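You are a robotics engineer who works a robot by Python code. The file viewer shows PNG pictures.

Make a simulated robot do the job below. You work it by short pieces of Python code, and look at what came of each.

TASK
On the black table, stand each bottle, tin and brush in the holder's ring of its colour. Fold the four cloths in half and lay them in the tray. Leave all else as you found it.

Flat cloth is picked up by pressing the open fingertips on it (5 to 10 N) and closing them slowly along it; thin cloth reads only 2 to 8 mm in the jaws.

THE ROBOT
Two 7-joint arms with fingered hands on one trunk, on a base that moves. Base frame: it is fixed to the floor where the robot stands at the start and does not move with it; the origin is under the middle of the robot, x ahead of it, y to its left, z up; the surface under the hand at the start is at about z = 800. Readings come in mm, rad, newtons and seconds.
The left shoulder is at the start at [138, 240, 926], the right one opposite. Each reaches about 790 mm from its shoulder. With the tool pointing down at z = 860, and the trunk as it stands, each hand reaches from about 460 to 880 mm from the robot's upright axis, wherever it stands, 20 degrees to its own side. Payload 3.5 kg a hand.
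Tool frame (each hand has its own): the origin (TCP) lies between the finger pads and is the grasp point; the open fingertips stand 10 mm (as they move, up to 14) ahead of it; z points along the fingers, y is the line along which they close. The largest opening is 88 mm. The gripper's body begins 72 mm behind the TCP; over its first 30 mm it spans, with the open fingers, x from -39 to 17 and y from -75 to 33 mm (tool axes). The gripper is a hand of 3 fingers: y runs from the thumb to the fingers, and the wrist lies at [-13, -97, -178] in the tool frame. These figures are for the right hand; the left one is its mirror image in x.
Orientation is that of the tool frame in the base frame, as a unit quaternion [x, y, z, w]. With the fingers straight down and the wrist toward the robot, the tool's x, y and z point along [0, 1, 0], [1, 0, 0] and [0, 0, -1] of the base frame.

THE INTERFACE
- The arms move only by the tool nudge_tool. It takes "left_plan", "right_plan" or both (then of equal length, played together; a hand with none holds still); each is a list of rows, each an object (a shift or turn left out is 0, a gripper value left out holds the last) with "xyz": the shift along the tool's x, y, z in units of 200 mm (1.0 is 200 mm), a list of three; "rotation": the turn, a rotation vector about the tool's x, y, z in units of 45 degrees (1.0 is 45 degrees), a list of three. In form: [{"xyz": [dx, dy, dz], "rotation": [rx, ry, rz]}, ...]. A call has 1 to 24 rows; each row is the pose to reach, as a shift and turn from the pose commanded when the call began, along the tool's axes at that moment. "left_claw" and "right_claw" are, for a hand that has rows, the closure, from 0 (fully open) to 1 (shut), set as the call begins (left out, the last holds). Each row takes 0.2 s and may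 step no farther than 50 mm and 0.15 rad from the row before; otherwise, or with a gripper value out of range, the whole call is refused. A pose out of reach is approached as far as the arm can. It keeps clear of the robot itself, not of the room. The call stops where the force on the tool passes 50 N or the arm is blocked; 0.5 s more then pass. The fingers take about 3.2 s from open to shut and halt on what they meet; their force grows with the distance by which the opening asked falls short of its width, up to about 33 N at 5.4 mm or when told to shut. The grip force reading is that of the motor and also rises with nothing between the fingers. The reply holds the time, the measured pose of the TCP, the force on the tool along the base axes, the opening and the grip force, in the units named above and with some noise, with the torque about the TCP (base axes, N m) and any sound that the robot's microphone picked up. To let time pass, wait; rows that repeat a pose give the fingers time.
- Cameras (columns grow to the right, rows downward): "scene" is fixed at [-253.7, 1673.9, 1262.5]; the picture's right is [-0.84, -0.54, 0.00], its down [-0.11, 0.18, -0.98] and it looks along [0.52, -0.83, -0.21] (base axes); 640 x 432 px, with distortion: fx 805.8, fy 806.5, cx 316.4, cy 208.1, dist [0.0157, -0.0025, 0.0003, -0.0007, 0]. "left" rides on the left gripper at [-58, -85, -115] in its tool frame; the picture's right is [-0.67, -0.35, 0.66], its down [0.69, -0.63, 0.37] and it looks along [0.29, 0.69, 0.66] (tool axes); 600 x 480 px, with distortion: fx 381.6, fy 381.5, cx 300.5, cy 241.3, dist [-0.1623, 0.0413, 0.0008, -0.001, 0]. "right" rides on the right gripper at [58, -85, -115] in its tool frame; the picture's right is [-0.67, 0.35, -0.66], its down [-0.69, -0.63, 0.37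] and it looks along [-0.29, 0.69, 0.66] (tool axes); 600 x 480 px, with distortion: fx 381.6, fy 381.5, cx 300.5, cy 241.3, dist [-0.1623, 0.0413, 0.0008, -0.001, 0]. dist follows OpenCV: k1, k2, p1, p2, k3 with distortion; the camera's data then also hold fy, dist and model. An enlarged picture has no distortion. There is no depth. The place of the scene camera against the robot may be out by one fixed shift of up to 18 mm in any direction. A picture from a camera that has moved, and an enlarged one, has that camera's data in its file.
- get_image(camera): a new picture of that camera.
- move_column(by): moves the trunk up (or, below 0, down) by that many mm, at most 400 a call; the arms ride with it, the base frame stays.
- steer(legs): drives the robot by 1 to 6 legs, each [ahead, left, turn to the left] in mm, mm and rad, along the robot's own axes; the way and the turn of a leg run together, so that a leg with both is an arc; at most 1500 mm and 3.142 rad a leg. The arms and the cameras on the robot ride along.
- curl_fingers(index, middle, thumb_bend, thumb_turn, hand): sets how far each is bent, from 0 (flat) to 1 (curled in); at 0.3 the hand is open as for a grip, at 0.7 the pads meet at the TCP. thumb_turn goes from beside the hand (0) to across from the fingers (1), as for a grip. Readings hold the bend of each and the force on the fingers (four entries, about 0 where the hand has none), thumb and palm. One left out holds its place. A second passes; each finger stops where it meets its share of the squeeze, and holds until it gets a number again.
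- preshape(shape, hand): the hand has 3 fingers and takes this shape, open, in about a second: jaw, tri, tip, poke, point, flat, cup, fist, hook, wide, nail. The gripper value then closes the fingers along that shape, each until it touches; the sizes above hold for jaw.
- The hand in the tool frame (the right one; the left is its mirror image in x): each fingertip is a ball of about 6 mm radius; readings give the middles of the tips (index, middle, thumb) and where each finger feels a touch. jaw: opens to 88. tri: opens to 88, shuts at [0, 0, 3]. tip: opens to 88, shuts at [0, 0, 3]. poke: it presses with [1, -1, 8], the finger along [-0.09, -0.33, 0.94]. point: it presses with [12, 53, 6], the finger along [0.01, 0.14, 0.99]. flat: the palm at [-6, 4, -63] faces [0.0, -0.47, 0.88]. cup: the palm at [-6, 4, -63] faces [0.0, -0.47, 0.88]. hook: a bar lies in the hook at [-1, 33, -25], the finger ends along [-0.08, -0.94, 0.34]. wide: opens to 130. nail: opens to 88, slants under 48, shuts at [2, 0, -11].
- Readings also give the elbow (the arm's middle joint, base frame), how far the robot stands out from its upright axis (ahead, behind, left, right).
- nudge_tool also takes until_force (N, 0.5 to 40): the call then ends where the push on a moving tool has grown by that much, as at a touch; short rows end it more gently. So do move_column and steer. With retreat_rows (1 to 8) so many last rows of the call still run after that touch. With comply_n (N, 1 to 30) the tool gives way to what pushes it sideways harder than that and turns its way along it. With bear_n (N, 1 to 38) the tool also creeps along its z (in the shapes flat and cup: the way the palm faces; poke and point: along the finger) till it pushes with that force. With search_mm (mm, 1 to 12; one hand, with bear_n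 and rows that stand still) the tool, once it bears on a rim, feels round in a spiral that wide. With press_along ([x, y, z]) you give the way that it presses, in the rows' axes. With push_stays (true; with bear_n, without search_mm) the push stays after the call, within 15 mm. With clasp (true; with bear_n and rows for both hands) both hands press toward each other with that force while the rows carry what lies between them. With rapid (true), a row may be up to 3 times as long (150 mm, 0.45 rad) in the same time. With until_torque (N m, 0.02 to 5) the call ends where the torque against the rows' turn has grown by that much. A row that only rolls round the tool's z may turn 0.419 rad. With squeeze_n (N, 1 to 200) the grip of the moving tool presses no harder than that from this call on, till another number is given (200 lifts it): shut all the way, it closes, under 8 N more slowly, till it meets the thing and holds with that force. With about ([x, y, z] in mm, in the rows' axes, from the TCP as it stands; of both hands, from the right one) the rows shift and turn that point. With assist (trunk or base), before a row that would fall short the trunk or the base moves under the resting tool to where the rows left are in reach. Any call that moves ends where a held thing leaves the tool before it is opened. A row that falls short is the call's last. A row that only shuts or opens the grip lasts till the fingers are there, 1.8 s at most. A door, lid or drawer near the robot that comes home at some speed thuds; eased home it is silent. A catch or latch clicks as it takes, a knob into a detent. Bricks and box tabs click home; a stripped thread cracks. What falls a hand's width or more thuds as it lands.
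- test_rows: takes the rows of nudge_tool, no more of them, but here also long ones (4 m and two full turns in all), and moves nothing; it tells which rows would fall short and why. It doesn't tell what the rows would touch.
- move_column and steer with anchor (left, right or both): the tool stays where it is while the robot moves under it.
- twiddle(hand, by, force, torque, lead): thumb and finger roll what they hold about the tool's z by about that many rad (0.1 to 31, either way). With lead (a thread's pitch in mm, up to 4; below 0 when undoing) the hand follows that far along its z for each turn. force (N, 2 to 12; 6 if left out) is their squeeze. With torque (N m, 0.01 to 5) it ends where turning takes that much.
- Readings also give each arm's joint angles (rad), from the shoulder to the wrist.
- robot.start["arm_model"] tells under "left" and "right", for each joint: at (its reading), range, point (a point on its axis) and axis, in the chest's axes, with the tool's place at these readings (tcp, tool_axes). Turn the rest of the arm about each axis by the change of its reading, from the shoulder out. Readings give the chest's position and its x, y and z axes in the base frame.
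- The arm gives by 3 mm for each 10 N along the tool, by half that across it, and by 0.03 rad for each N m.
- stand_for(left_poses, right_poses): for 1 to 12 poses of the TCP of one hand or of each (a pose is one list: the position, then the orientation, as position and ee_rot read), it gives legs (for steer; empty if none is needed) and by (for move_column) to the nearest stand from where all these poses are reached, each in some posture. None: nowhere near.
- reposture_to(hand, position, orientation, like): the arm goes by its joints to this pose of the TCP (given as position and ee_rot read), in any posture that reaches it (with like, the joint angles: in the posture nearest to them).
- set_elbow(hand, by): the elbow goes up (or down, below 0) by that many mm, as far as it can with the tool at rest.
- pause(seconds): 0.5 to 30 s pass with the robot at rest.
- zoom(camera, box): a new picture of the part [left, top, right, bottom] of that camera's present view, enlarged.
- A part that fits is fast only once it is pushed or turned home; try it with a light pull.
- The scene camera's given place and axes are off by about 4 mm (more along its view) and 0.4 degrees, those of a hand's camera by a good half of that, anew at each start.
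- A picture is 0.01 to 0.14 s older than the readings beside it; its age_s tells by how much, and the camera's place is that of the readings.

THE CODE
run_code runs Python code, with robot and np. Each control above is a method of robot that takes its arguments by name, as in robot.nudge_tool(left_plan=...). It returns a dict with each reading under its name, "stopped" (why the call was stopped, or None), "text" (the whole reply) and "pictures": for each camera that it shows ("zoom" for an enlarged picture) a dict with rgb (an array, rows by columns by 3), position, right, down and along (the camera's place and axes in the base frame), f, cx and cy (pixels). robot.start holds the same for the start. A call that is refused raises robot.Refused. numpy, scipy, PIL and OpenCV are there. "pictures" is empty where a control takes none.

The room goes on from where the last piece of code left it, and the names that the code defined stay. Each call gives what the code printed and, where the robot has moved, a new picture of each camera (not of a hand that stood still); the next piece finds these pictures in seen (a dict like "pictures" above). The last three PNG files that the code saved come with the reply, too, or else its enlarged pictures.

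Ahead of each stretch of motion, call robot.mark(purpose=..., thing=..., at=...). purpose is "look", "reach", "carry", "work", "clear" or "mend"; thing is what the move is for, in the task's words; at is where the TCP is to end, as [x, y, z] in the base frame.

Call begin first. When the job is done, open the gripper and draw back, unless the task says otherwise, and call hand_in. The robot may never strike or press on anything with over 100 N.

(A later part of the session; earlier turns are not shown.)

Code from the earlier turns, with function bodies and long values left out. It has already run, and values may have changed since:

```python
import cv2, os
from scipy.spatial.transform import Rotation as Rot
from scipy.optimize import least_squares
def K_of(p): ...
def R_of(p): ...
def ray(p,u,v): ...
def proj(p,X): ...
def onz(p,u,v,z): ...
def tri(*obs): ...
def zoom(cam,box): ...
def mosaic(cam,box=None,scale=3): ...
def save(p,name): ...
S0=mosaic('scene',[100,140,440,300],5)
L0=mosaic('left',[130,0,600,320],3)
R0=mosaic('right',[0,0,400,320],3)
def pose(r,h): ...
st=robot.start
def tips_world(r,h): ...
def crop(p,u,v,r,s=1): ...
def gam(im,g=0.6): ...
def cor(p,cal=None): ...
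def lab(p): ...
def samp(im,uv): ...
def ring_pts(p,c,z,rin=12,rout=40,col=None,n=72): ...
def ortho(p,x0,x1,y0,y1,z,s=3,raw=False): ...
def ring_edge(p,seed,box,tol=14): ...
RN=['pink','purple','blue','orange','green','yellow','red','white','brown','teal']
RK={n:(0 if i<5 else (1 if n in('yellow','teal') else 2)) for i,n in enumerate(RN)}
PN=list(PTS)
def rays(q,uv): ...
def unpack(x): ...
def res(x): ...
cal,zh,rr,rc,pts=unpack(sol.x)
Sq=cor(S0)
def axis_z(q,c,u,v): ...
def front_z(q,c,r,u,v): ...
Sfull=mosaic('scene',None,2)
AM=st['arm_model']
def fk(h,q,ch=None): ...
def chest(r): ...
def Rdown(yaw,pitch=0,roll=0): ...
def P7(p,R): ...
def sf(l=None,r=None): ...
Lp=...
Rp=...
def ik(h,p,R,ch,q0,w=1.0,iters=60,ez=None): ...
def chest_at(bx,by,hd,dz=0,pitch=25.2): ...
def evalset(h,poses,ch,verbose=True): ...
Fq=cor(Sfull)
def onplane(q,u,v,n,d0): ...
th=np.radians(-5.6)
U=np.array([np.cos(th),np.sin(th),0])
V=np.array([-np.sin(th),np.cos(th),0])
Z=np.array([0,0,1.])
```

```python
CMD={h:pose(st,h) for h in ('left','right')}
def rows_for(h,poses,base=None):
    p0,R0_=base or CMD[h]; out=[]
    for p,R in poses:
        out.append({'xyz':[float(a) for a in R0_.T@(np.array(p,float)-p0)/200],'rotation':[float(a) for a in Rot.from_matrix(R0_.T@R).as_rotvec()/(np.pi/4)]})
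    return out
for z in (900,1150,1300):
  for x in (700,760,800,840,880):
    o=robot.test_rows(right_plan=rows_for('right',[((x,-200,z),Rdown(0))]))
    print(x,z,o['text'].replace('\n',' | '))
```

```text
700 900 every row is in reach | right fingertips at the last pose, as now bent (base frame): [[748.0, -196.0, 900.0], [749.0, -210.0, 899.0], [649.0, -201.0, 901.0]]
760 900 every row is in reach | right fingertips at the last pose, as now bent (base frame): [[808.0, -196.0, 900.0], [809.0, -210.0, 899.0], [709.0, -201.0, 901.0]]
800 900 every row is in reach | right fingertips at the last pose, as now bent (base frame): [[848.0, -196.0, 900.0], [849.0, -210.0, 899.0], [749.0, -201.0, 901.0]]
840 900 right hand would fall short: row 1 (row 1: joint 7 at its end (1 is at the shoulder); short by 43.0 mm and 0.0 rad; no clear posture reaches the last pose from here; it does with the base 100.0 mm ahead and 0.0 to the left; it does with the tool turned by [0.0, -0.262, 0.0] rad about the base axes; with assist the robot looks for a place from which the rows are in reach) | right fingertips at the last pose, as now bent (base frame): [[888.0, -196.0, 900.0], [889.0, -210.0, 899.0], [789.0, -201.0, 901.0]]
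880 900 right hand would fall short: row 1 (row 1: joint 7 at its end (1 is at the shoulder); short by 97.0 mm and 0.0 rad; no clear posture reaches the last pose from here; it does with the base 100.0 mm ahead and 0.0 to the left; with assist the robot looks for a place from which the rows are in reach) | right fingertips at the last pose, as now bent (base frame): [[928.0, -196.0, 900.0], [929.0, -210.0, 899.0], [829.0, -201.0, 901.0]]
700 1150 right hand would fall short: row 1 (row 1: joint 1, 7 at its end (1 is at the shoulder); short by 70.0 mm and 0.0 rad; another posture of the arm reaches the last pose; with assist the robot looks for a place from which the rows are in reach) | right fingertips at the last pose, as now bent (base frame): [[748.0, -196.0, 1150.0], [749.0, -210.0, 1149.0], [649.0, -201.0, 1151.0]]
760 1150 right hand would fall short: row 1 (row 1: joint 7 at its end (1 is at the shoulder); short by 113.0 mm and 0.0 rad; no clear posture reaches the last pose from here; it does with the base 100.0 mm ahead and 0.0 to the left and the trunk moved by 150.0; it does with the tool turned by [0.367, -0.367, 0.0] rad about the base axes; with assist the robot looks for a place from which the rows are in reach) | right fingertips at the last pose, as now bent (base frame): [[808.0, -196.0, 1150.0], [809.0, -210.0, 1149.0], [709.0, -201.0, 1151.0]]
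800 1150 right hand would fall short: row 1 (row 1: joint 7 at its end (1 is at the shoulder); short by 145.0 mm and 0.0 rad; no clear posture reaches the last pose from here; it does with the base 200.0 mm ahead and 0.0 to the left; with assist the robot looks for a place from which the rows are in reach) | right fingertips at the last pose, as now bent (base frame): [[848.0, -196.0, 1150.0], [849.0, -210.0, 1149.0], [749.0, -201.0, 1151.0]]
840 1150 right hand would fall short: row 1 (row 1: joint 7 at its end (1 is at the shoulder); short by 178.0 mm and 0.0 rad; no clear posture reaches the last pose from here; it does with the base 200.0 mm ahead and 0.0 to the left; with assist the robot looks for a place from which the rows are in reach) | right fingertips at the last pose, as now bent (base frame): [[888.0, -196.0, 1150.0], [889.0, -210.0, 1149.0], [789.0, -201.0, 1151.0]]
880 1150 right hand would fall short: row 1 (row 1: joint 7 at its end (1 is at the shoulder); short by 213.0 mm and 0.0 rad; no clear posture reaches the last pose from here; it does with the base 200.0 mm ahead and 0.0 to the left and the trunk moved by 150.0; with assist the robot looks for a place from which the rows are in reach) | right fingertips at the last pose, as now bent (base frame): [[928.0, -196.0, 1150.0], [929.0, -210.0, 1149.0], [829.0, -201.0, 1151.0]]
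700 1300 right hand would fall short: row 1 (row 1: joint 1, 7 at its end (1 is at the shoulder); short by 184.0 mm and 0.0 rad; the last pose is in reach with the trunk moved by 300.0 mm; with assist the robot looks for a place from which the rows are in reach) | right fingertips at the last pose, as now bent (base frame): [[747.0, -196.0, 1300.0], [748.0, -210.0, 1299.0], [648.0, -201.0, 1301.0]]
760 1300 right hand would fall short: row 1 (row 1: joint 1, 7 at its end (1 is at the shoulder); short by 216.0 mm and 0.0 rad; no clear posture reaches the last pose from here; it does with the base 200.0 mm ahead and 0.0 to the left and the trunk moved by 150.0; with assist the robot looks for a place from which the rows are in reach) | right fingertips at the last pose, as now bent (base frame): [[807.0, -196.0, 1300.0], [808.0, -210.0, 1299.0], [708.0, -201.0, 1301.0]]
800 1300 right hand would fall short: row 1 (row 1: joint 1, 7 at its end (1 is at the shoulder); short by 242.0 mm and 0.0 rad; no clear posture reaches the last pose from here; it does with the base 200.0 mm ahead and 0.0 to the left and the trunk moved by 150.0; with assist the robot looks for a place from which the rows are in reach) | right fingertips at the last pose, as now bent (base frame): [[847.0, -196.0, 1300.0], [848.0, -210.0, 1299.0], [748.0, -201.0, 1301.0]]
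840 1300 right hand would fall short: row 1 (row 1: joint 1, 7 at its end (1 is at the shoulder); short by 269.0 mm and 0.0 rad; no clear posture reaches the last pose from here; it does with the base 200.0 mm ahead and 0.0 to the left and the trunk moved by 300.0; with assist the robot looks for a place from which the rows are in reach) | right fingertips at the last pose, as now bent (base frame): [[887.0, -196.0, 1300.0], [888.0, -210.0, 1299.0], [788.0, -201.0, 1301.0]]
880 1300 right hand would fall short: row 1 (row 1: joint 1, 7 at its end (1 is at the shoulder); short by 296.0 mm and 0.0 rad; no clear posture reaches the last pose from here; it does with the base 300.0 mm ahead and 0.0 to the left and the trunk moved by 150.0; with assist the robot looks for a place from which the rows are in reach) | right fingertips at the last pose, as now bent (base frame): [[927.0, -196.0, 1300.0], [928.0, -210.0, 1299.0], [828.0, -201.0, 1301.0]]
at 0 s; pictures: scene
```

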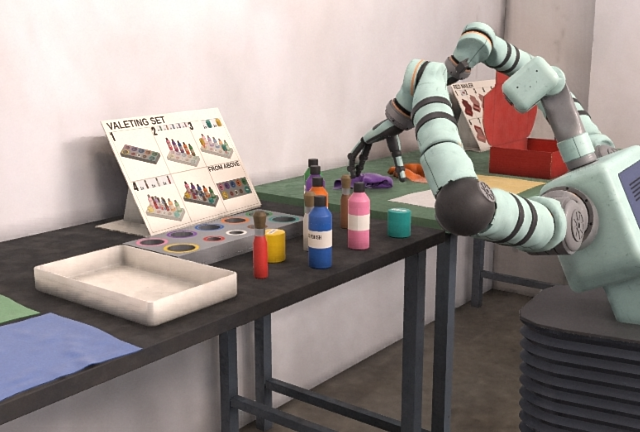

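```python
ZT=802.3
KIND={**{n:'bottle' for n in ['pink','purple','blue','orange','green']},'yellow':'tin','teal':'tin','red':'brush','white':'brush','brown':'brush'}
SH={'bottle':dict(r=24.0,h=145,side=list(np.arange(5,36,3.))+list(np.arange(80,106,3.)),prof=[(0,22.5),(2,24),(109,24),(123,12.7),(143,12.7),(145,11)]),
    'tin':dict(r=27.0,h=60,side=list(np.arange(5,56,2.5)),prof=[(0,25.5),(2,27),(58,27),(60,25.5)]),
    'brush':dict(r=14.0,h=130,side=list(np.arange(5,66,3.)),prof=[(0,12.6),(2,14),(69,14),(82,10.4),(97,10.4),(122,13.2),(130,8)])}
HUE={'pink':-5,'purple':-47,'blue':-75,'orange':55,'green':140,'yellow':85,'teal':185,'red':33,'brown':52,'white':None}
def sil_pts(q,kind,c,a,rad=None):
    s=SH[kind]; r=rad or s['r']; a=np.array(a,float)/np.linalg.norm(a); w=q['position']-c; wp=w-(w@a)*a; D=np.linalg.norm(wp); e1=wp/D; e2=np.cross(a,e1)
    ph=np.arccos(r/D); X=[];T=[];N=[]
    for sg in (1,-1):
        n=np.cos(ph)*e1+sg*np.sin(ph)*e2
        for z in s['side']: X.append(c+z*a+r*n);T.append(a);N.append(n)
    for t in np.linspace(-ph*0.85,ph*0.85,17):
        n=np.cos(t)*e1+np.sin(t)*e2; X.append(c+1.4*a+(r-0.1)*n);T.append(np.cross(a,n));N.append(n*0.3-a)
    if kind=='tin':
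        for t in np.linspace(ph*1.15,2*np.pi-ph*1.15,17):
            n=np.cos(t)*e1+np.sin(t)*e2; X.append(c+(s['h']-1.4)*a+(r-0.1)*n);T.append(np.cross(a,n));N.append(n*0.3+a)
    return np.array(X),np.array(T),np.array(N)
def isobj(name,col):
    ch=np.hypot(col[...,1],col[...,2]); hu=np.degrees(np.arctan2(col[...,2],col[...,1]))
    if HUE[name] is None: return (col[...,0]>42)&(ch<13)
    return (ch>11)&(np.abs((hu-HUE[name]+180)%360-180)<(14 if name in('orange','brown','red','yellow') else 22))
def edges(p,name,c,a,wmm):
    q=cor(p); X,T,N=sil_pts(q,KIND[name],c,a); uv=proj(q,X); t=proj(q,X+0.1*T)-uv; t/=np.linalg.norm(t,axis=1)[:,None]
    n=np.c_[t[:,1],-t[:,0]]; sg=np.sign(((proj(q,X+0.1*N)-uv)*n).sum(1)); n*=sg[:,None]
    sc=q['f']/((c-q['position'])@q['along']); w=max(4,wmm*sc); s=np.arange(-w-6,w+6,0.5)
    G=uv[:,None]+s[None,:,None]*n[:,None]; C=samp(lab(p),G); H,W=p['rgb'].shape[:2]
    g=np.linalg.norm((C[:,4:]-C[:,:-4])*[0.7,1,1],axis=2); sm=s[2:-2]; ob=isobj(name,C)
    ins=np.roll(ob,9,1)[:,2:-2]; out=np.roll(ob,-9,1)[:,2:-2]
    sco=g*ins*(np.where(out,0.3,1))*(np.abs(sm)<=w)*np.exp(-0.5*(sm/w)**2); k=sco.argmax(1); ii=np.arange(len(k))
    ok=(sco[ii,k]>4)&(uv[:,0]>8)&(uv[:,0]<W-8)&(uv[:,1]>8)&(uv[:,1]<H-8)
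    return ok,uv+sm[k][:,None]*n,n,sc
def fit_obj(name,pics,c0,a0=(0,0,1),free='xy',ws=(7,3,1.5),prior=None):
    c0=np.array(c0,float); a0=np.array(a0,float); x=np.zeros(5)
    sig=np.array([20,20,20 if 'z' in free else 0.01,5 if 't' in free else 0.001,5 if 't' in free else 0.001]) if prior is None else np.array(prior,float)
    def ca(x): return c0+x[:3],a0+np.array([x[3],x[4],0])/100
    for w in ws:
        E=[(cor(p),)+edges(p,name,*ca(x),w) for p in pics]
        def f(x):
            o=[x/sig]
            for q,ok,uv,n,sc in E:
                X,_,_=sil_pts(q,KIND[name],*ca(x)); o.append((((proj(q,X)-uv)*n).sum(1)/sc/0.5)[ok])
            return np.concatenate(o)
        s_=least_squares(f,x,loss='cauchy',f_scale=1.0,x_scale=np.minimum(sig,1)); x=s_.x
    return (*ca(x),[int(e[1].sum()) for e in E],float(np.median(np.abs(s_.fun[5:]))*0.5) if len(s_.fun)>5 else None)
def draw_obj(im,p,name,c,a=(0,0,1),col=(0,255,255)):
    q=cor(p); a=np.array(a,float)/np.linalg.norm(a); e1=np.cross(a,[0,1,0]);e1/=np.linalg.norm(e1);e2=np.cross(a,e1); t=np.linspace(0,2*np.pi,48)[:,None]
    if (np.array(c)-q['position'])@q['along']<30: return
    m=np.zeros(im.shape[:2],np.uint8); pr=SH[KIND[name]]['prof']
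    for (z0,r0),(z1,r1) in zip(pr[:-1],pr[1:]):
        X=np.r_[c+z0*a+r0*(np.cos(t)*e1+np.sin(t)*e2),c+z1*a+r1*(np.cos(t)*e1+np.sin(t)*e2)]
        cv2.fillConvexPoly(m,(cv2.convexHull(proj(q,X).astype(np.float32))*16).astype(np.int32),1,shift=4)
    cs,_=cv2.findContours(m,cv2.RETR_EXTERNAL,cv2.CHAIN_APPROX_NONE); cv2.drawContours(im,cs,-1,col,1)
OBJ={n:np.array([*pts[n][:2],ZT]) for n in PN if n!='corner'}; OBJ['yellow']=np.array([692.5,335.9,ZT])
Rb=mosaic('right',[0,180,200,340],3);Rb['cam']='right'
vis={'blue':[S0,L0],'pink':[S0,L0],'purple':[R0],'green':[R0],'orange':[L0,R0],'brown':[S0,R0],'white':[S0,L0],'red':[S0,L0],'teal':[S0,Rb],'yellow':[S0,L0]}
for n in RN:
    o=fit_obj(n,vis[n],OBJ[n]); o2=fit_obj(n,vis[n],o[0],free='xyz',ws=(3,1.5)); print(n,OBJ[n],o[0],o[2:],o2[0],'uv',o[0]@U,o[0]@V); OBJ[n]=o[0]
for p,nm in [(S0,'a.png'),(L0,'b.png'),(R0,'c.png')]:
    im=p['rgb'].copy()
    for n in RN: draw_obj(im,p,n,OBJ[n])
    save(im,nm)
```

```text
pink [588.1 158.5 802.3] [589.5 157.6 802.3] ([57, 57], 0.21389950526571855) [589.3 157.7 802.8] uv 571.296869690633 214.3281689956803
purple [792.1  18.1 802.3] [791.4  18.6 802.3] ([48], 0.006404921097136959) [790.6  18.4 803.4] uv 785.7954512343463 95.72032276373302
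blue [584.2 326.4 802.3] [584.3 326.9 802.3] ([57, 57], 0.20453034776667944) [584.3 326.9 802.7] uv 549.6299128156242 382.3260545283742
orange [703.4 147.4 802.3] [702.9 148.9 802.3] ([41, 57], 0.12110194015330517) [702.9 148.9 802.3] uv 685.0362651123024 216.7816780884349
green [855.2 -74.2 802.3] [856.1 -74.  802.3] ([57], 0.0021523070849171874) [855.1 -74.  803.3] uv 859.2200141166364 9.851099123021402
yellow [692.5 335.9 802.3] [693.6 340.8 802.3] ([37, 39], 0.02327961325445552) [693.5 340.9 803.1] uv 657.0091125300855 406.89580211691083
red [647.6 446.9 802.3] [644.4 450.8 802.3] ([59, 53], 0.18575262755342992) [644.5 450.8 801.7] uv 597.3722992862462 511.5066768166513
white [670.9 231.7 802.3] [669.7 233.1 802.3] ([31, 59], 0.07681135592082469) [669.9 233.1 801.9] uv 643.7438379710717 297.37945437193906
brown [709.8   7.9 802.3] [707.9   8.4 802.3] ([32, 59], 0.05540049043682254) [708.1   8.4 801.7] uv 703.708924767612 77.40799000734918
teal [560.7  12.9 802.3] [561.7  11.9 802.3] ([75, 48], 0.01212019693067045) [561.6  11.9 802.6] uv 557.821926542205 66.6370953246263
at 0 s; pictures: a.png, b.png, c.png
```

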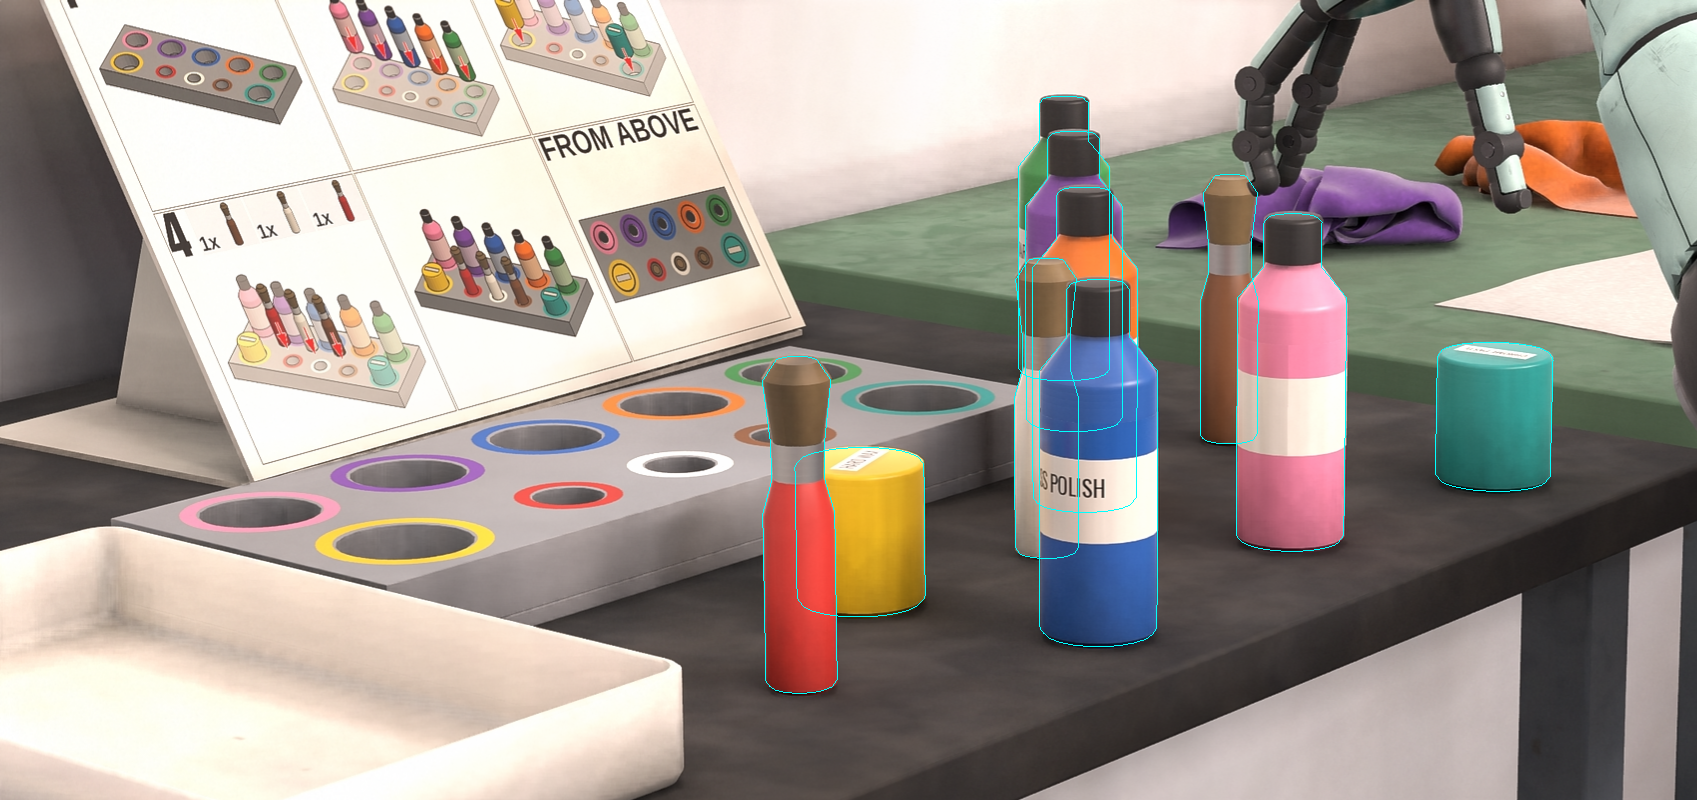

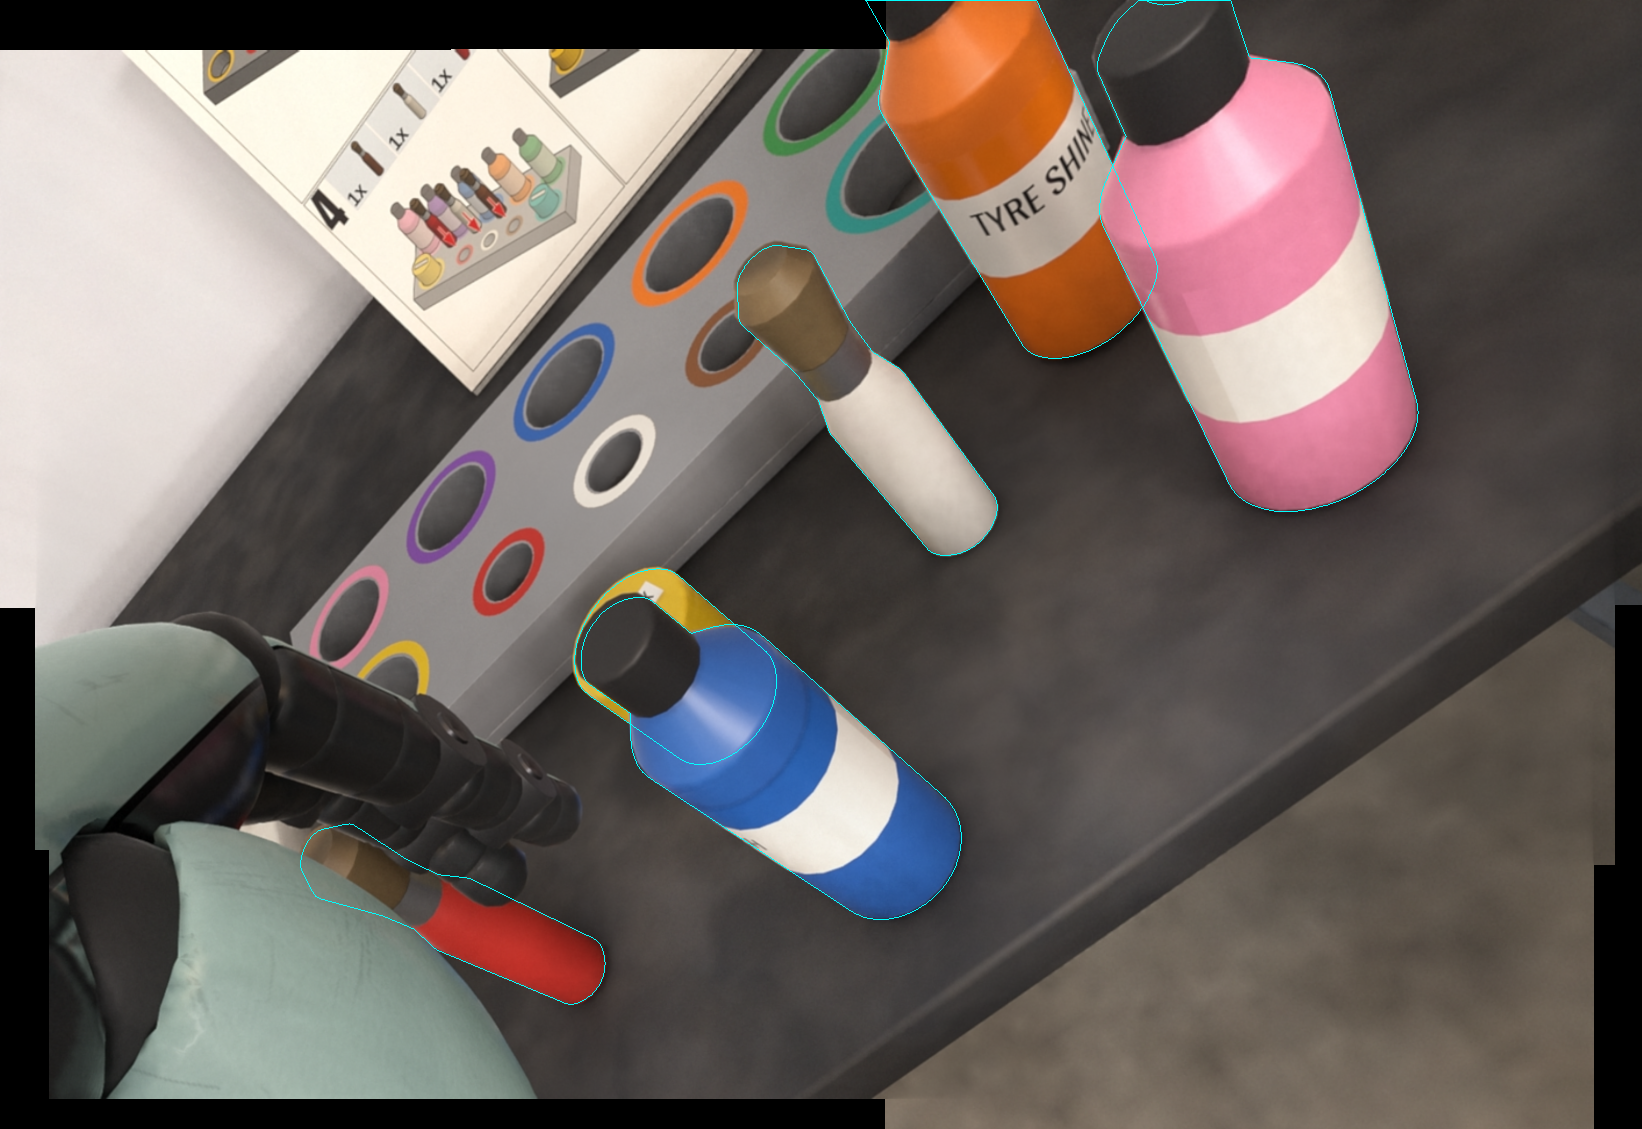

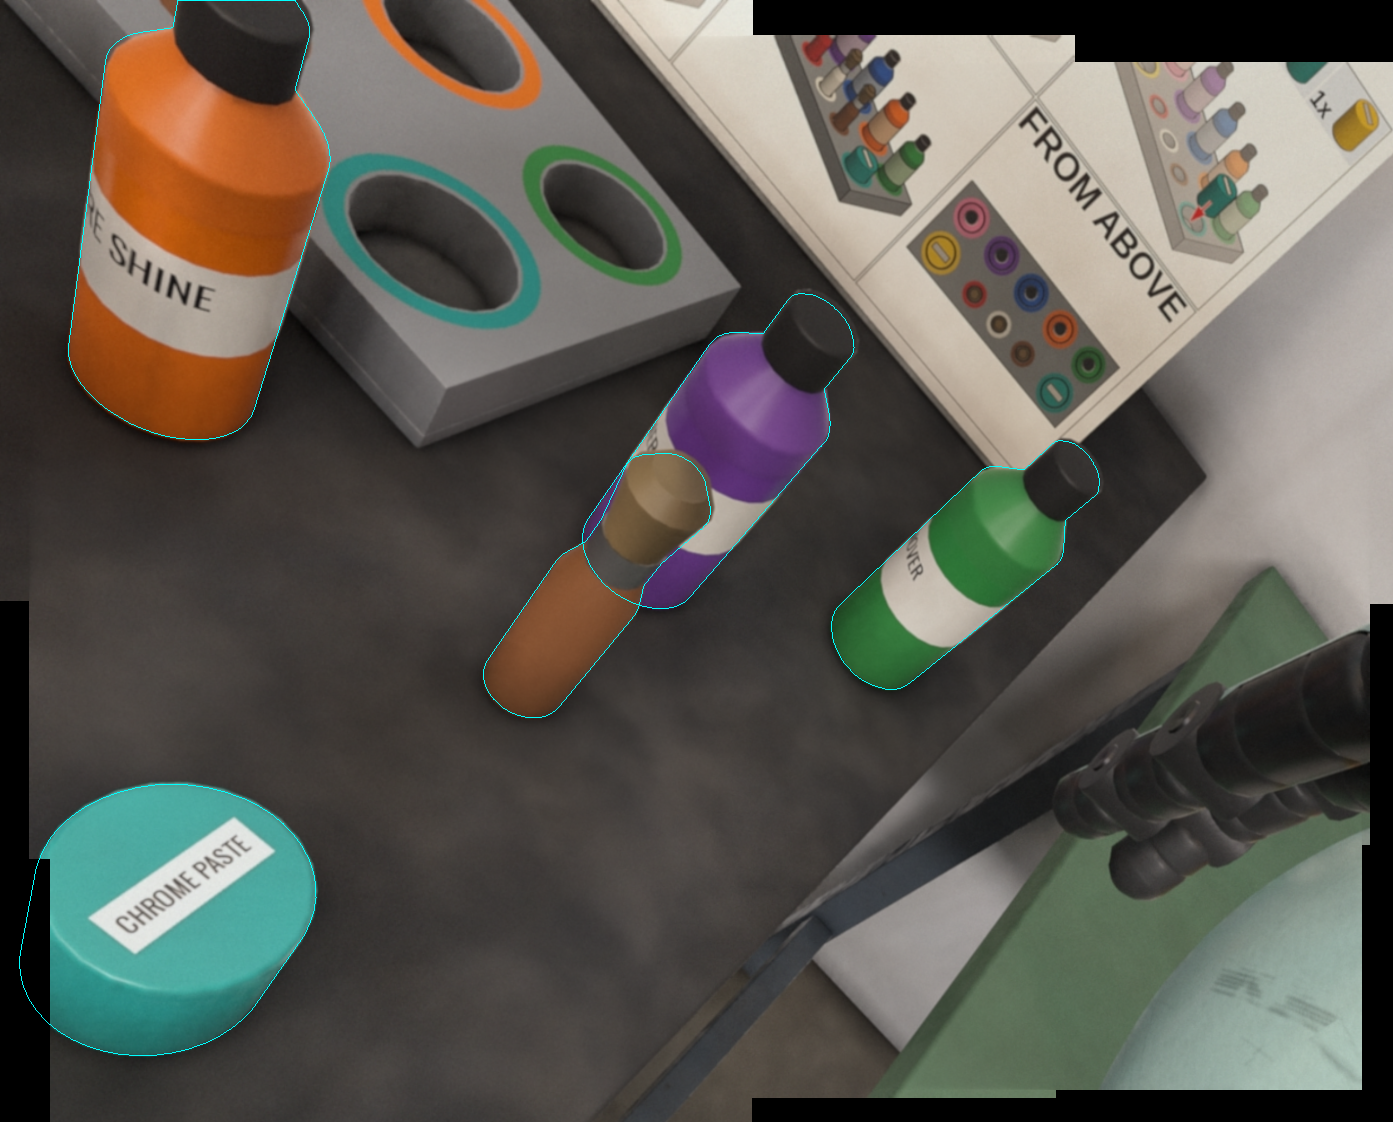

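```python
TH=-5.6
def W(u,v,z): return u*U+v*V+z*Z
def uvz(p): p=np.array(p,float); return np.array([p@U,p@V,p[2]])
def RT(yaw,pitch=0,roll=0): return Rdown(yaw+TH,pitch,roll)
RING={n:np.array([*rc[n],zh]) for n in RN}
def virt(wps,ub,vb,hd=0):
    Rb_=Rot.from_euler('z',TH+hd,degrees=True).as_matrix(); o=W(ub,vb,0)
    return [(Rb_.T@(W(u,v,z)-o),Rb_.T@RT(y)) for u,v,z,y in wps]
seqR=[(780,10,1000,0),(859,10,975,0),(859,10,900,0),(859,10,955,0),(867,214,955,15),(867,214,905,15),(867,214,975,15),
      (685,217,975,25),(685,217,900,25),(685,217,955,25),(867,298,955,25),(867,298,905,25),(867,298,975,25),
      (786,96,975,15),(786,96,900,15),(786,96,970,15),(786,420,970,35),(867,468,960,40),(867,468,905,40),(867,468,975,40)]
seqR2=[(700,100,1000,30),(558,67,950,50),(558,67,848,50),(558,67,900,50),(784,219,900,50),(784,219,853,50),(784,219,950,50),(704,77,960,30),(704,77,890,30),(704,77,945,30),(784,313,945,30),(784,313,895,30),(784,313,965,30)]
seqL=[(570,480,1010,-30),(550,382,975,-40),(550,382,900,-40),(550,382,975,-40),(867,383,965,-25),(867,383,905,-25),(867,383,975,-25),
      (571,214,975,-60),(571,214,900,-60),(571,214,975,-60),(571,380,975,-40),(867,552,965,-10),(867,552,905,-10),(867,552,975,-10),
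      (657,407,960,-45),(657,407,848,-45),(657,407,900,-45),(784,547,900,-45),(784,547,853,-45),(784,547,960,-45)]
seqL2=[(644,297,960,-45),(644,297,890,-45),(644,297,945,-45),(784,383,945,-35),(784,383,895,-35),(784,383,965,-35),(597,512,965,-30),(597,512,890,-30),(597,512,945,-30),(784,453,945,-30),(784,453,895,-30),(784,453,965,-30)]
import re
def tr(h,poses):
    t=robot.test_rows(**{h+'_plan':rows_for(h,poses)})['text']; return t.split('\n')[0][:420]
for ub,vb in [(130,380),(170,380),(200,350)]:
    print('==',ub,vb)
    for h,s_ in [('right',seqR),('right',seqR2),('left',seqL),('left',seqL2)]:
        print(h,tr(h,virt(s_,ub,vb)))
```

```text
== 130 380
right right hand would fall short: row 1, 2, 3, 4, 5, 7, 8, 11, 12, 13, 14, 15, 16, 17, 18, 19, 20 (row 1: joint 1, 7 at its end (1 is at the shoulder); short by 47.0 mm and 0.0 rad; no clear posture reaches the last pose from here; it does with the base 100.0 mm ahead and 0.0 to the left; it does with the tool turned by [0.332, -0.401, 0.0] rad about the base axes; with assist the robot looks for a place from which the ro
right right hand would fall short: row 1, 2, 3, 4, 5, 6, 7, 8, 9, 10, 11 (row 1: joint 7 at its end (1 is at the shoulder); short by 72.0 mm and 0.209 rad; another posture of the arm reaches the last pose; with assist the robot looks for a place from which the rows are in reach)
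left left hand would fall short: row 2, 4, 8, 9, 11 (row 2: the arm would meet the robot's body; short by 4.0 mm and 0.0 rad; another posture of the arm reaches the last pose; with assist the robot looks for a place from which the rows are in reach)
left every row is in reach
== 170 380
right right hand would fall short: row 1, 2, 3, 4, 5, 13, 14, 16, 18, 19, 20 (row 1: joint 1, 7 at its end (1 is at the shoulder); short by 33.0 mm and 0.0 rad; another posture of the arm reaches the last pose; with assist the robot looks for a place from which the rows are in reach)
right right hand would fall short: row 1, 2, 3, 4, 5, 6, 7, 8, 9, 10, 11 (row 1: joint 7 at its end (1 is at the shoulder); short by 68.0 mm and 0.192 rad; another posture of the arm reaches the last pose; with assist the robot looks for a place from which the rows are in reach)
left left hand would fall short: row 1, 2, 3, 4, 5, 6, 7, 8, 9, 10, 11, 12, 13, 14, 15, 16, 17 (row 1: the arm would meet the robot's body; short by 31.0 mm and 0.07 rad; another posture of the arm reaches the last pose; with assist the robot looks for a place from which the rows are in reach)
left every row is in reach
== 200 350
right right hand would fall short: row 18, 19, 20 (row 18: joint 7 at its end (1 is at the shoulder); short by 27.0 mm and 0.035 rad; another posture of the arm reaches the last pose; with assist the robot looks for a place from which the rows are in reach)
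right right hand would fall short: row 1, 2, 3, 4, 5, 6, 7, 8, 9, 10, 11 (row 1: joint 7 at its end (1 is at the shoulder); short by 41.0 mm and 0.122 rad; another posture of the arm reaches the last pose; with assist the robot looks for a place from which the rows are in reach)
left left hand would fall short: row 2, 3, 4, 5, 6, 7, 8, 9, 10, 11, 12, 14 (row 2: the arm would meet the robot's body; short by 104.0 mm and 0.175 rad; another posture of the arm reaches the last pose; with assist the robot looks for a place from which the rows are in reach)
left left hand would fall short: row 8, 9 (row 8: joint 4 at its end (1 is at the shoulder); short by 45.0 mm and 0.0 rad; another posture of the arm reaches the last pose; with assist the robot looks for a place from which the rows are in reach)
at 0 s; pictures: scene
```

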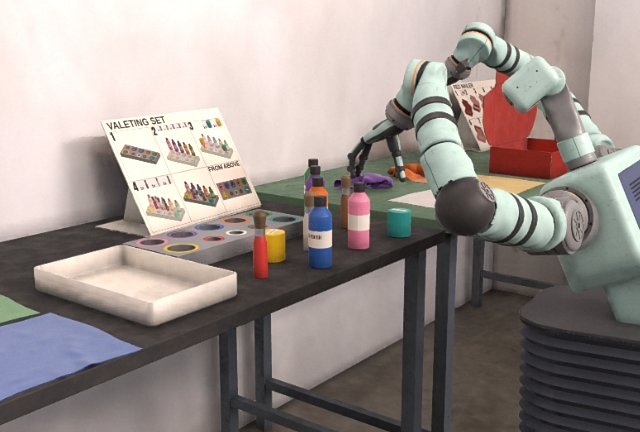

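```python
def isect(p1,a1,p2,a2):
    A=np.zeros((3,3));b=np.zeros(3)
    for p,a in ((p1,a1),(p2,a2)):
        M=np.eye(3)-np.outer(a,a);A+=M;b+=M@p
    return np.linalg.solve(A,b)
for h in ('left','right'):
    t,Rt,P,A=fk(h,AM[h]['at'])
    sh=isect(P[0],A[0],P[1],A[1]); sh2=isect(P[1],A[1],P[2],A[2]); w=isect(P[4],A[4],P[5],A[5]); w2=isect(P[5],A[5],P[6],A[6])
    print(h,sh,sh2,w,w2,Rt.T@(w-t),np.linalg.norm(P[3]-sh),np.linalg.norm(P[3]-w),[round(float(np.degrees(np.arccos(A[i]@A[i+1]))),1) for i in range(6)],Rt.T@A[6])
def ik_all(h,p,R,ch,n=60,seed=0):
    rng=np.random.default_rng(seed); lim=np.array(AM[h]['range']); S=[]
    for i in range(n):
        q,e,er,P=ik(h,p,R,ch,rng.uniform(lim[:,0],lim[:,1]),iters=40)
        if e<1 and er<0.01: S.append((q,P[3]))
    return S
ch=chest_at(*W(170,380,0)[:2],TH)
for wp in [(859,10,955,0),(867,468,960,40),(558,67,848,50)]:
    print(wp)
    for q,e in sorted(ik_all('right',W(*wp[:3]),RT(wp[3]),ch),key=lambda s:(s[0][5]>0,s[1][2])): print(np.round(q,1),uvz(e))
```

```text
left [ 38.  236.4   9.9] [ 40.7 239.3   0.7] [112.4 355.4 322.9] [112.4 355.4 322.9] [  12.7  -96.9 -177.9] 302.5517618009776 287.3064564716142 [90.0, 90.0, 90.0, 90.0, 60.0, 60.0] [-0.  -0.6 -0.8]
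right [  39.9 -232.7   27.2] [  44.3 -230.1   35.7] [ 168.8 -114.4  419.1] [ 168.8 -114.5  419.1] [ -12.7  -96.9 -177.7] 309.8727121490864 287.36192438788817 [90.0, 90.0, 90.0, 90.0, 60.0, 60.0] [0.  0.6 0.8]
(859, 10, 955, 0)
[ 1.6  0.8  0.2  1.3  1.6 -2.5  1.1] [592.2   2.1 901. ]
[ 1.6  0.9  0.   1.3  1.6 -2.4  1. ] [580.3 -20.  910.9]
[ 1.6  0.9  0.   1.3  1.6 -2.4  1. ] [580.2 -20.2 911. ]
[ 1.6  1.  -0.1  1.3  1.7 -2.3  1. ] [571.  -34.5 920.5]
[ 1.6  1.  -0.1  1.3  1.7 -2.3  1. ] [570.8 -34.8 920.8]
[ 1.6  1.1 -0.1  1.3  1.7 -2.3  1. ] [566.9 -40.2 924.8]
[ 1.7  1.3 -0.5  1.3  1.8 -2.   1. ] [538.7 -70.6 964.7]
[ 1.7  1.3 -0.6  1.3  1.8 -1.9  1. ] [533.1 -74.6 974.7]
[ 2.2  0.2  1.5  1.4 -0.4 -2.  -0.3] [ 618.   213.1 1009.4]
[-0.6  2.4  1.2  1.1  2.2 -1.3  0.6] [ 484.1  -48.  1075.2]
[ 2.5  1.5 -1.8  1.3  2.1 -1.3  0.8] [ 489.   -73.5 1078. ]
[ 2.5  1.5 -1.8  1.3  2.1 -1.3  0.8] [ 488.7  -73.3 1078.9]
[-0.4  2.5  0.9  1.1  2.4 -1.2  0.6] [ 478.8  -35.5 1097. ]
[ 2.6  0.2  2.   1.3 -1.1 -1.5 -0.6] [ 580.5  218.1 1103.3]
[-0.3  2.5  0.7  1.1  2.5 -1.1  0.5] [ 476.2  -23.7 1111.5]
[ 2.7  0.3  2.1  1.3 -1.3 -1.4 -0.6] [ 569.8  210.7 1123.1]
[ 2.7  0.3  2.1  1.3 -1.3 -1.4 -0.6] [ 568.3  209.3 1125.8]
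[ 2.8  0.4  2.4  1.3 -1.7 -1.1 -0.7] [ 538.5  174.  1169.2]
[1.6 0.8 0.3 1.3 2.4 2.6 2. ] [602.   23.4 895.6]
[1.6 0.8 0.2 1.3 2.5 2.6 2. ] [599.6  18.  896.6]
[1.6 0.9 0.1 1.3 2.8 2.5 2.3] [585.6 -10.6 906.1]
[1.8 0.4 0.8 1.3 1.6 2.6 1.5] [630.6 134.8 917.5]
[1.9 0.3 0.9 1.3 1.6 2.6 1.5] [631.5 152.5 929.3]
[ 1.6  1.2 -0.3  1.3 -2.8  2.1  2.7] [552.7 -57.6 943.8]
[ 1.6  1.2 -0.3  1.3 -2.8  2.1  2.7] [552.2 -58.1 944.4]
[ 1.7  1.2 -0.4  1.3 -2.7  2.   2.8] [543.7 -66.3 957.2]
[2.1 0.2 1.2 1.3 1.5 2.3 1.5] [628.3 189.2 965.9]
[ 1.8  1.3 -0.7  1.3 -2.4  1.8  2.9] [526.5 -78.4 986.7]
[-1.1  2.4  2.1  1.1 -2.2  1.6  3. ] [ 503.4  -58.2 1020.7]
[-1.1  2.4  2.   1.1 -2.1  1.6  3. ] [ 502.   -58.3 1024.3]
[2.3 0.2 1.6 1.4 1.3 1.9 1.5] [ 612.6  218.5 1026.7]
[2.3 0.2 1.6 1.4 1.3 1.9 1.6] [ 608.2  221.3 1039.2]
[2.7 0.3 2.2 1.3 1.1 1.3 1.7] [ 564.5  205.9 1132.2]
(867, 468, 960, 40)
[ 2.1  0.   0.1  0.8  1.  -2.   0.6] [603.9 272.4 969. ]
[ 2.1 -0.2  0.6  0.8  0.5 -2.1  0.4] [582.7 311.1 971. ]
[ 2.1  0.1 -0.1  0.8  1.2 -2.   0.6] [610.  256.7 974.2]
[ 2.1  0.2 -0.3  0.8  1.4 -1.9  0.7] [614.9 240.  983.8]
[ 2.1  0.2 -0.3  0.8  1.4 -1.9  0.7] [614.9 240.  983.9]
[ 2.1  0.2 -0.4  0.8  1.4 -1.9  0.7] [615.7 235.9 987.1]
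[ 2.2  0.3 -0.8  0.8  1.7 -1.7  0.7] [ 617.1  213.7 1012.8]
[ 2.2  0.4 -1.   0.8  1.8 -1.6  0.7] [ 614.9  206.1 1028. ]
[ 2.3  0.4 -1.1  0.8  1.9 -1.6  0.7] [ 613.4  203.9 1034.8]
[ 2.6 -0.3  2.1  0.8 -0.9 -1.6 -0.2] [ 530.   349.8 1053.9]
[ 2.7 -0.2  2.3  0.8 -1.1 -1.5 -0.2] [ 526.9  345.7 1067.5]
[ 2.7 -0.2  2.5  0.8 -1.4 -1.4 -0.2] [ 524.6  336.4 1085.8]
[ 2.5  0.4 -1.7  0.8  2.5 -1.2  0.5] [ 590.4  206.1 1090.6]
[ 2.1 -0.   0.3  0.8  2.6  2.1  2.3] [596.6 287.6 966.9]
[ 2.1 -0.1  0.5  0.8  2.4  2.1  2.2] [587.5 303.6 969. ]
[2.1 0.  0.  0.8 2.8 2.  2.4] [605.  269.9 969.2]
[ 2.1 -0.1  0.6  0.8  2.3  2.1  2.2] [584.8 307.9 970.2]
[ 2.2 -0.2  0.8  0.8  2.1  2.   2.1] [573.5 323.7 977.8]
[ 2.1  0.2 -0.5  0.8 -2.8  1.8  2.7] [616.5 231.1 991.6]
[ 2.2  0.4 -0.9  0.8 -2.3  1.6  2.8] [ 616.   209.1 1021.7]
[ 2.6 -0.3  1.9  0.8  1.4  1.6  2. ] [ 532.9  351.9 1043.2]
[ 2.7 -0.2  2.4  0.8  1.1  1.4  2.1] [ 525.2  340.3 1079.1]
[ 2.7  0.4 -2.3  0.8 -0.7  1.   2.8] [ 565.2  232.3 1120.5]
[ 2.7  0.3 -2.4  0.8 -0.5  1.   2.7] [ 558.9  241.2 1124.8]
[ 2.7  0.3 -2.5  0.8 -0.4  1.   2.7] [ 553.8  249.8 1126.8]
(558, 67, 848, 50)
[ 0.5  1.1  0.8  2.4  2.6 -2.3  0.8] [ 371.6 -127.9  797.3]
[ 0.4  1.2  0.8  2.4  2.6 -2.1  0.7] [ 353.3 -139.3  815.8]
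[ 0.4  1.2  0.8  2.4  2.6 -2.1  0.7] [ 351.9 -140.   817.3]
[ 0.4  1.2  0.8  2.4  2.6 -2.1  0.7] [ 350.3 -140.9  819. ]
[-0.4  1.5  1.2  2.4  2.4 -1.4  0.2] [ 272.  -162.1  944.7]
[ 2.6  2.4 -1.9  2.4  2.4 -1.4  0.1] [ 261.5 -145.8  947.8]
[ 2.2  2.4 -1.6  2.5  2.4 -1.2 -0.1] [ 247.1 -138.5  999.4]
[ 2.   2.4 -1.4  2.5  2.5 -1.1 -0.1] [ 243.  -132.3 1021.5]
[-1.1  1.5  1.7  2.4  2.4 -1.1 -0.1] [ 249.8 -146.6 1025.6]
[ 1.5  2.4 -1.1  2.4  2.7 -0.9 -0.4] [ 238.2 -105.4 1080.8]
[ 2.6  0.1  1.9  2.4 -0.8 -2.5 -1.8] [ 575.9  256.1 1088. ]
[ 2.7  0.1  1.9  2.4 -1.  -2.2 -2. ] [ 555.2  249.6 1125.2]
[ 2.9  0.3  2.1  2.4 -1.3 -1.8 -2.1] [ 509.3  224.  1184.9]
[ 0.7  0.9  0.8  2.4 -2.7  2.8  1.9] [415.3 -95.2 764.4]
[ 0.6  1.   0.8  2.4 -2.5  2.7  2. ] [ 407.5 -102.   769.9]
[ 0.5  1.1  0.8  2.4 -2.2  2.3  2.3] [ 376.  -125.2  794. ]
[ 0.5  1.1  0.8  2.4 -2.2  2.3  2.3] [ 373.5 -126.8  796.1]
[-0.1  1.4  1.   2.4 -1.7  1.6  2.5] [ 292.5 -162.4  900.9]
[-0.1  1.4  1.   2.4 -1.7  1.6  2.5] [ 288.5 -162.8  908.4]
[-0.2  1.4  1.1  2.4 -1.6  1.5  2.5] [ 283.2 -163.1  919.1]
[-0.4  1.5  1.2  2.4 -1.6  1.4  2.5] [ 273.5 -162.4  941.1]
[ 2.6  2.4 -1.9  2.4 -1.6  1.4  2.4] [ 261.4 -145.8  948.2]
[ 2.4  2.4 -1.7  2.5 -1.4  1.3  2.4] [ 251.4 -142.2  981.5]
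[ 2.4  2.4 -1.7  2.5 -1.4  1.3  2.4] [ 251.  -141.9  983.4]
[ 2.   2.4 -1.4  2.5 -1.3  1.1  2.4] [ 242.7 -131.8 1022.8]
[ 2.4  0.1  1.8  2.5  0.2  2.8 -0.9] [ 591.1  257.4 1053.7]
[ 2.4  0.1  1.8  2.5  0.2  2.8 -0.9] [ 590.8  257.4 1054.3]
[ 2.5  0.1  1.8  2.5  0.2  2.8 -0.9] [ 589.3  257.5 1058.2]
[ 2.5  0.1  1.8  2.5  0.2  2.7 -0.8] [ 587.8  257.5 1061.7]
[ 1.6  2.4 -1.1  2.4 -1.   0.9  2.3] [ 238.2 -106.2 1079.5]
[ 1.5  2.5 -1.1  2.4 -0.9  0.9  2.2] [ 238.3 -103.8 1083.7]
[ 2.6  0.1  1.8  2.4  0.4  2.5 -0.6] [ 577.5  256.4 1084.6]
[ 1.5  2.5 -1.1  2.4 -0.9  0.9  2.2] [ 238.3  -98.8 1091.5]
[ 1.5  2.5 -1.1  2.4 -0.9  0.9  2.2] [ 238.5  -98.6 1092.1]
[ 2.6  0.1  1.9  2.4  0.5  2.3 -0.5] [ 565.6  253.3 1107.6]
[ 1.3  2.5 -0.9  2.4 -0.7  0.8  2.1] [ 241.4  -78.6 1119.9]
[ 2.7  0.2  2.   2.4  0.6  2.2 -0.4] [ 550.9  247.7 1131.9]
at 0 s; pictures: none, as the robot has not moved
```

```python
LAST=st
def brief(r,hs=('left','right')):
    global LAST; LAST=r
    print('t',r.get('t'),'stopped',r['stopped'], '| sound:',[l for l in r['text'].split('\n') if 'sound' in l.lower() or 'heard' in l.lower()])
    for h in hs:
        p,R=pose(r,h); e=Rot.from_matrix(R@Rdown(TH).T).as_euler('ZYX',degrees=True)
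        print(' ',h,'uvz',uvz(p),'ypr',e,'F',r[h+'_wrist_force'],'w',r[h+'_gripper_width'],'gf',r[h+'_gripper_force'],'ff',r[h+'_finger forces'],'elbow',uvz(r[h+'_elbow']),'q',np.round(r[h+'_joint angles'],1))
robot.mark(purpose='reach',thing='green bottle',at=[float(OBJ['green'][0]),float(OBJ['green'][1]),900.])
r=robot.move_column(by=170)
print(r['text']); brief(r)
```

```text
t: 2.6
left_position: [444.7, 345.8, 1174.2]
left_ee_rot: [0.706, 0.708, -0.001, -0.001]
left_wrist_force: [-0.2, -2.2, 1.4]
left_wrist_torque: [0.28, 0.1, 0.08]
left_gripper_width: 87.8
left_gripper_force: 0.1
left_shape: jaw
left_bend: [0.3, 0.3, 0.3, 0.97]
left_finger forces: [0.0, 0.0, 0.1, 0.1, 0.1, 0.0]
left_fingertips: [[-5.3, 48.6, 1.9], [9.6, 50.1, 3.0], [-0.1, -50.0, 0.6]]
left_joint angles: [0.225, 2.143, 0.325, 1.944, 2.264, -1.34, 0.997]
left_elbow: [92.0, 487.0, 1305.0]
right_position: [536.8, -99.2, 1237.9]
right_ee_rot: [0.707, 0.707, -0.001, -0.001]
right_wrist_force: [0.0, -0.6, -1.8]
right_wrist_torque: [0.14, -0.05, 0.07]
right_gripper_width: 87.8
right_gripper_force: 0.0
right_shape: jaw
right_bend: [0.3, 0.3, 0.3, 0.97]
right_finger forces: [0.0, 0.0, 0.1, 0.1, 0.1, 0.0]
right_fingertips: [[5.6, 49.0, 2.4], [-9.5, 49.0, 3.0], [0.3, -50.7, 0.6]]
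right_joint angles: [2.344, 1.011, -1.534, 1.562, -1.988, 1.703, -2.601]
right_elbow: [281.0, -346.0, 1352.0]
trunk travel left (down, up): [-217.0, 238.0]
robot x, y, heading: [2.1, 0.5, 0.003]
stands out: [600.0, 230.0, 570.0, 410.0]
chest position: [19.1, 1.0, 1138.6]
chest axes: [[0.9881, -0.0001, -0.1538], [0.0, 1.0, -0.0009], [0.1538, 0.0009, 0.9881]]
t 2.6 stopped None | sound: []
  left uvz [ 408.8  387.5 1174.2] ypr [5.8 0.2 0. ] F [-0.2, -2.2, 1.4] w 87.8 gf 0.1 ff [0.0, 0.0, 0.1, 0.1, 0.1, 0.0] elbow [  44.   493.7 1305. ] q [ 0.2  2.1  0.3  1.9  2.3 -1.3  1. ]
  right uvz [ 543.9  -46.3 1237.9] ypr [5.6 0.2 0. ] F [0.0, -0.6, -1.8] w 87.8 gf 0.0 ff [0.0, 0.0, 0.1, 0.1, 0.1, 0.0] elbow [ 313.4 -316.9 1352. ] q [ 2.3  1.  -1.5  1.6 -2.   1.7 -2.6]
at 3 s; pictures: scene, right, left
```

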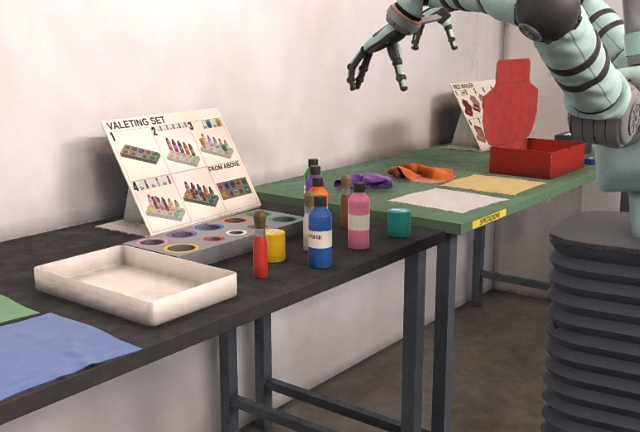

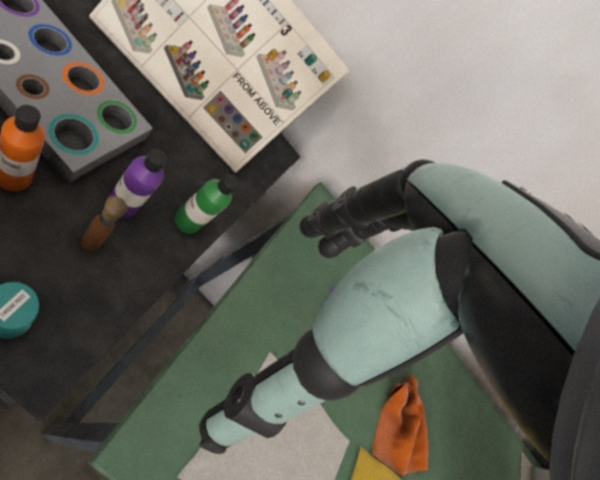

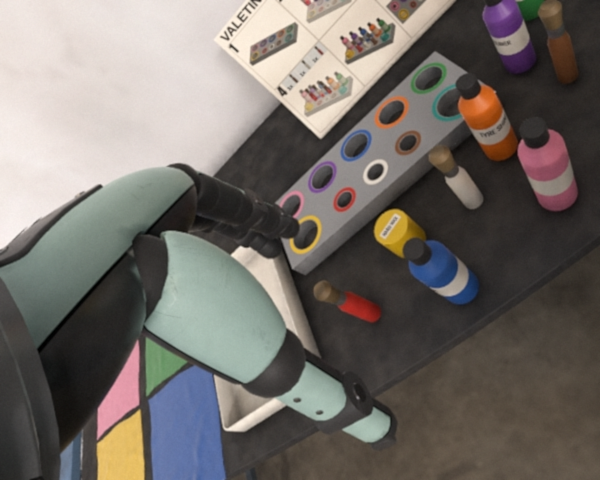

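```python
def mos(cam,box=None,scale=3):
    p=mosaic(cam,box,scale); p['cam']=cam; return p
L1=mos('left',[260,0,600,330],3); R1=mos('right',[0,0,260,340],3); L1b=mos('left',[50,300,250,480],3)
def ring_auto(p,n,c=None,wmm=3.0,z=None):
    q=cor(p); c=RING[n] if c is None else c; t=np.linspace(0,2*np.pi,40,endpoint=False); r0=rr[RK[n]]; s=np.arange(-wmm-2,wmm+2,0.1)
    X=np.stack([c[0]+(r0+s)[None]*np.cos(t)[:,None],c[1]+(r0+s)[None]*np.sin(t)[:,None],np.full((40,len(s)),c[2])],-1)
    uv=proj(q,X.reshape(-1,3)).reshape(40,-1,2); C=samp(lab(p),uv); H,Wd=p['rgb'].shape[:2]
    g=np.linalg.norm((C[:,8:]-C[:,:-8])*[0.5,1,1],axis=2); ob=isobj(n,C) if n!='white' else (C[...,0]>np.percentile(C[...,0],75)-8)
    chroma=np.hypot(C[...,1],C[...,2]); grey=(chroma<9)&(C[...,0]>30)&(~ob)
    sco=g*np.roll(ob,15,1)[:,4:-4]*np.roll(grey,-15,1)[:,4:-4]*(np.abs(s[4:-4])<wmm); k=sco.argmax(1); ii=np.arange(40); e=uv[ii,k+4]
    ok=(sco[ii,k]>3)&(e[:,0]>6)&(e[:,0]<Wd-6)&(e[:,1]>6)&(e[:,1]<H-6)
    return e[ok]
def ring_fit(p,n,c=None,wmm=4.0):
    c=np.array(RING[n] if c is None else c,float); q=cor(p)
    for w in (wmm,2.0):
        e=ring_auto(p,n,c,w)
        if len(e)<8: return None
        d=rays(q,e); X=q['position']+d*((c[2]-q['position'][2])/d[:,2])[:,None]
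        s_=least_squares(lambda x:np.linalg.norm(X[:,:2]-x,axis=1)-rr[RK[n]],c[:2],loss='cauchy',f_scale=0.4); c[:2]=s_.x
    return c,e[np.abs(s_.fun)<1]
for p in (L1,R1):
    for n in RN:
        o=ring_fit(p,n)
        if o: print(p['cam'],n,o[0]-RING[n],len(o[1]))
    for n in RN:
        o=fit_obj(n,[p],OBJ[n])
        if o[2][0]>25: print('  obj',p['cam'],n,o[0]-OBJ[n],o[2:])
save(ortho(L1b,500,1300,500,1600,ZT,0.9),'a.png')
```

```text
left pink [1.6 0.4 0. ] 25
left purple [1.6 0.5 0. ] 40
left blue [1.6 0.2 0. ] 40
left orange [1.6 0.1 0. ] 40
left green [1.4 0.1 0. ] 40
left yellow [1.5 0.6 0. ] 34
left red [1.3 0.4 0. ] 40
left white [1.3 0.3 0. ] 40
left brown [1.2 0.4 0. ] 40
left teal [ 1.3 -0.   0. ] 23
  obj left pink [ 1.2 -0.2  0. ] ([55], 0.017514507850230534)
  obj left purple [ 1.3 -0.1  0. ] ([57], 0.00972827433990514)
  obj left blue [1.2 0.5 0. ] ([52], 0.015306778841249195)
  obj left orange [ 1. -0.  0.] ([57], 0.018600724344661576)
  obj left yellow [1.7 0.5 0. ] ([66], 0.03448573683494548)
  obj left red [ 0.8  0.6 -0. ] ([59], 0.008170991532296203)
  obj left white [1.  0.1 0. ] ([59], 0.006819241457720715)
  obj left brown [ 1.   0.6 -0. ] ([59], 0.02283688365411835)
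right purple [1.  1.5 0. ] 19
right blue [1.1 1.4 0. ] 40
right orange [1.2 1.  0. ] 40
right green [1.2 0.7 0. ] 40
right white [0.9 1.  0. ] 25
right brown [0.7 1.2 0. ] 40
right teal [1.  0.6 0. ] 40
  obj right purple [0.8 0.4 0. ] ([43], 0.22317078967411014)
  obj right orange [0.4 0.4 0. ] ([56], 0.20540076299708973)
  obj right green [0.8 0.2 0. ] ([55], 0.03827536429504669)
  obj right brown [0.9 0.5 0. ] ([59], 0.006086797505496849)
  obj right teal [0.6 0.4 0. ] ([43], 0.15168560468102343)
at 3 s; pictures: a.png
```

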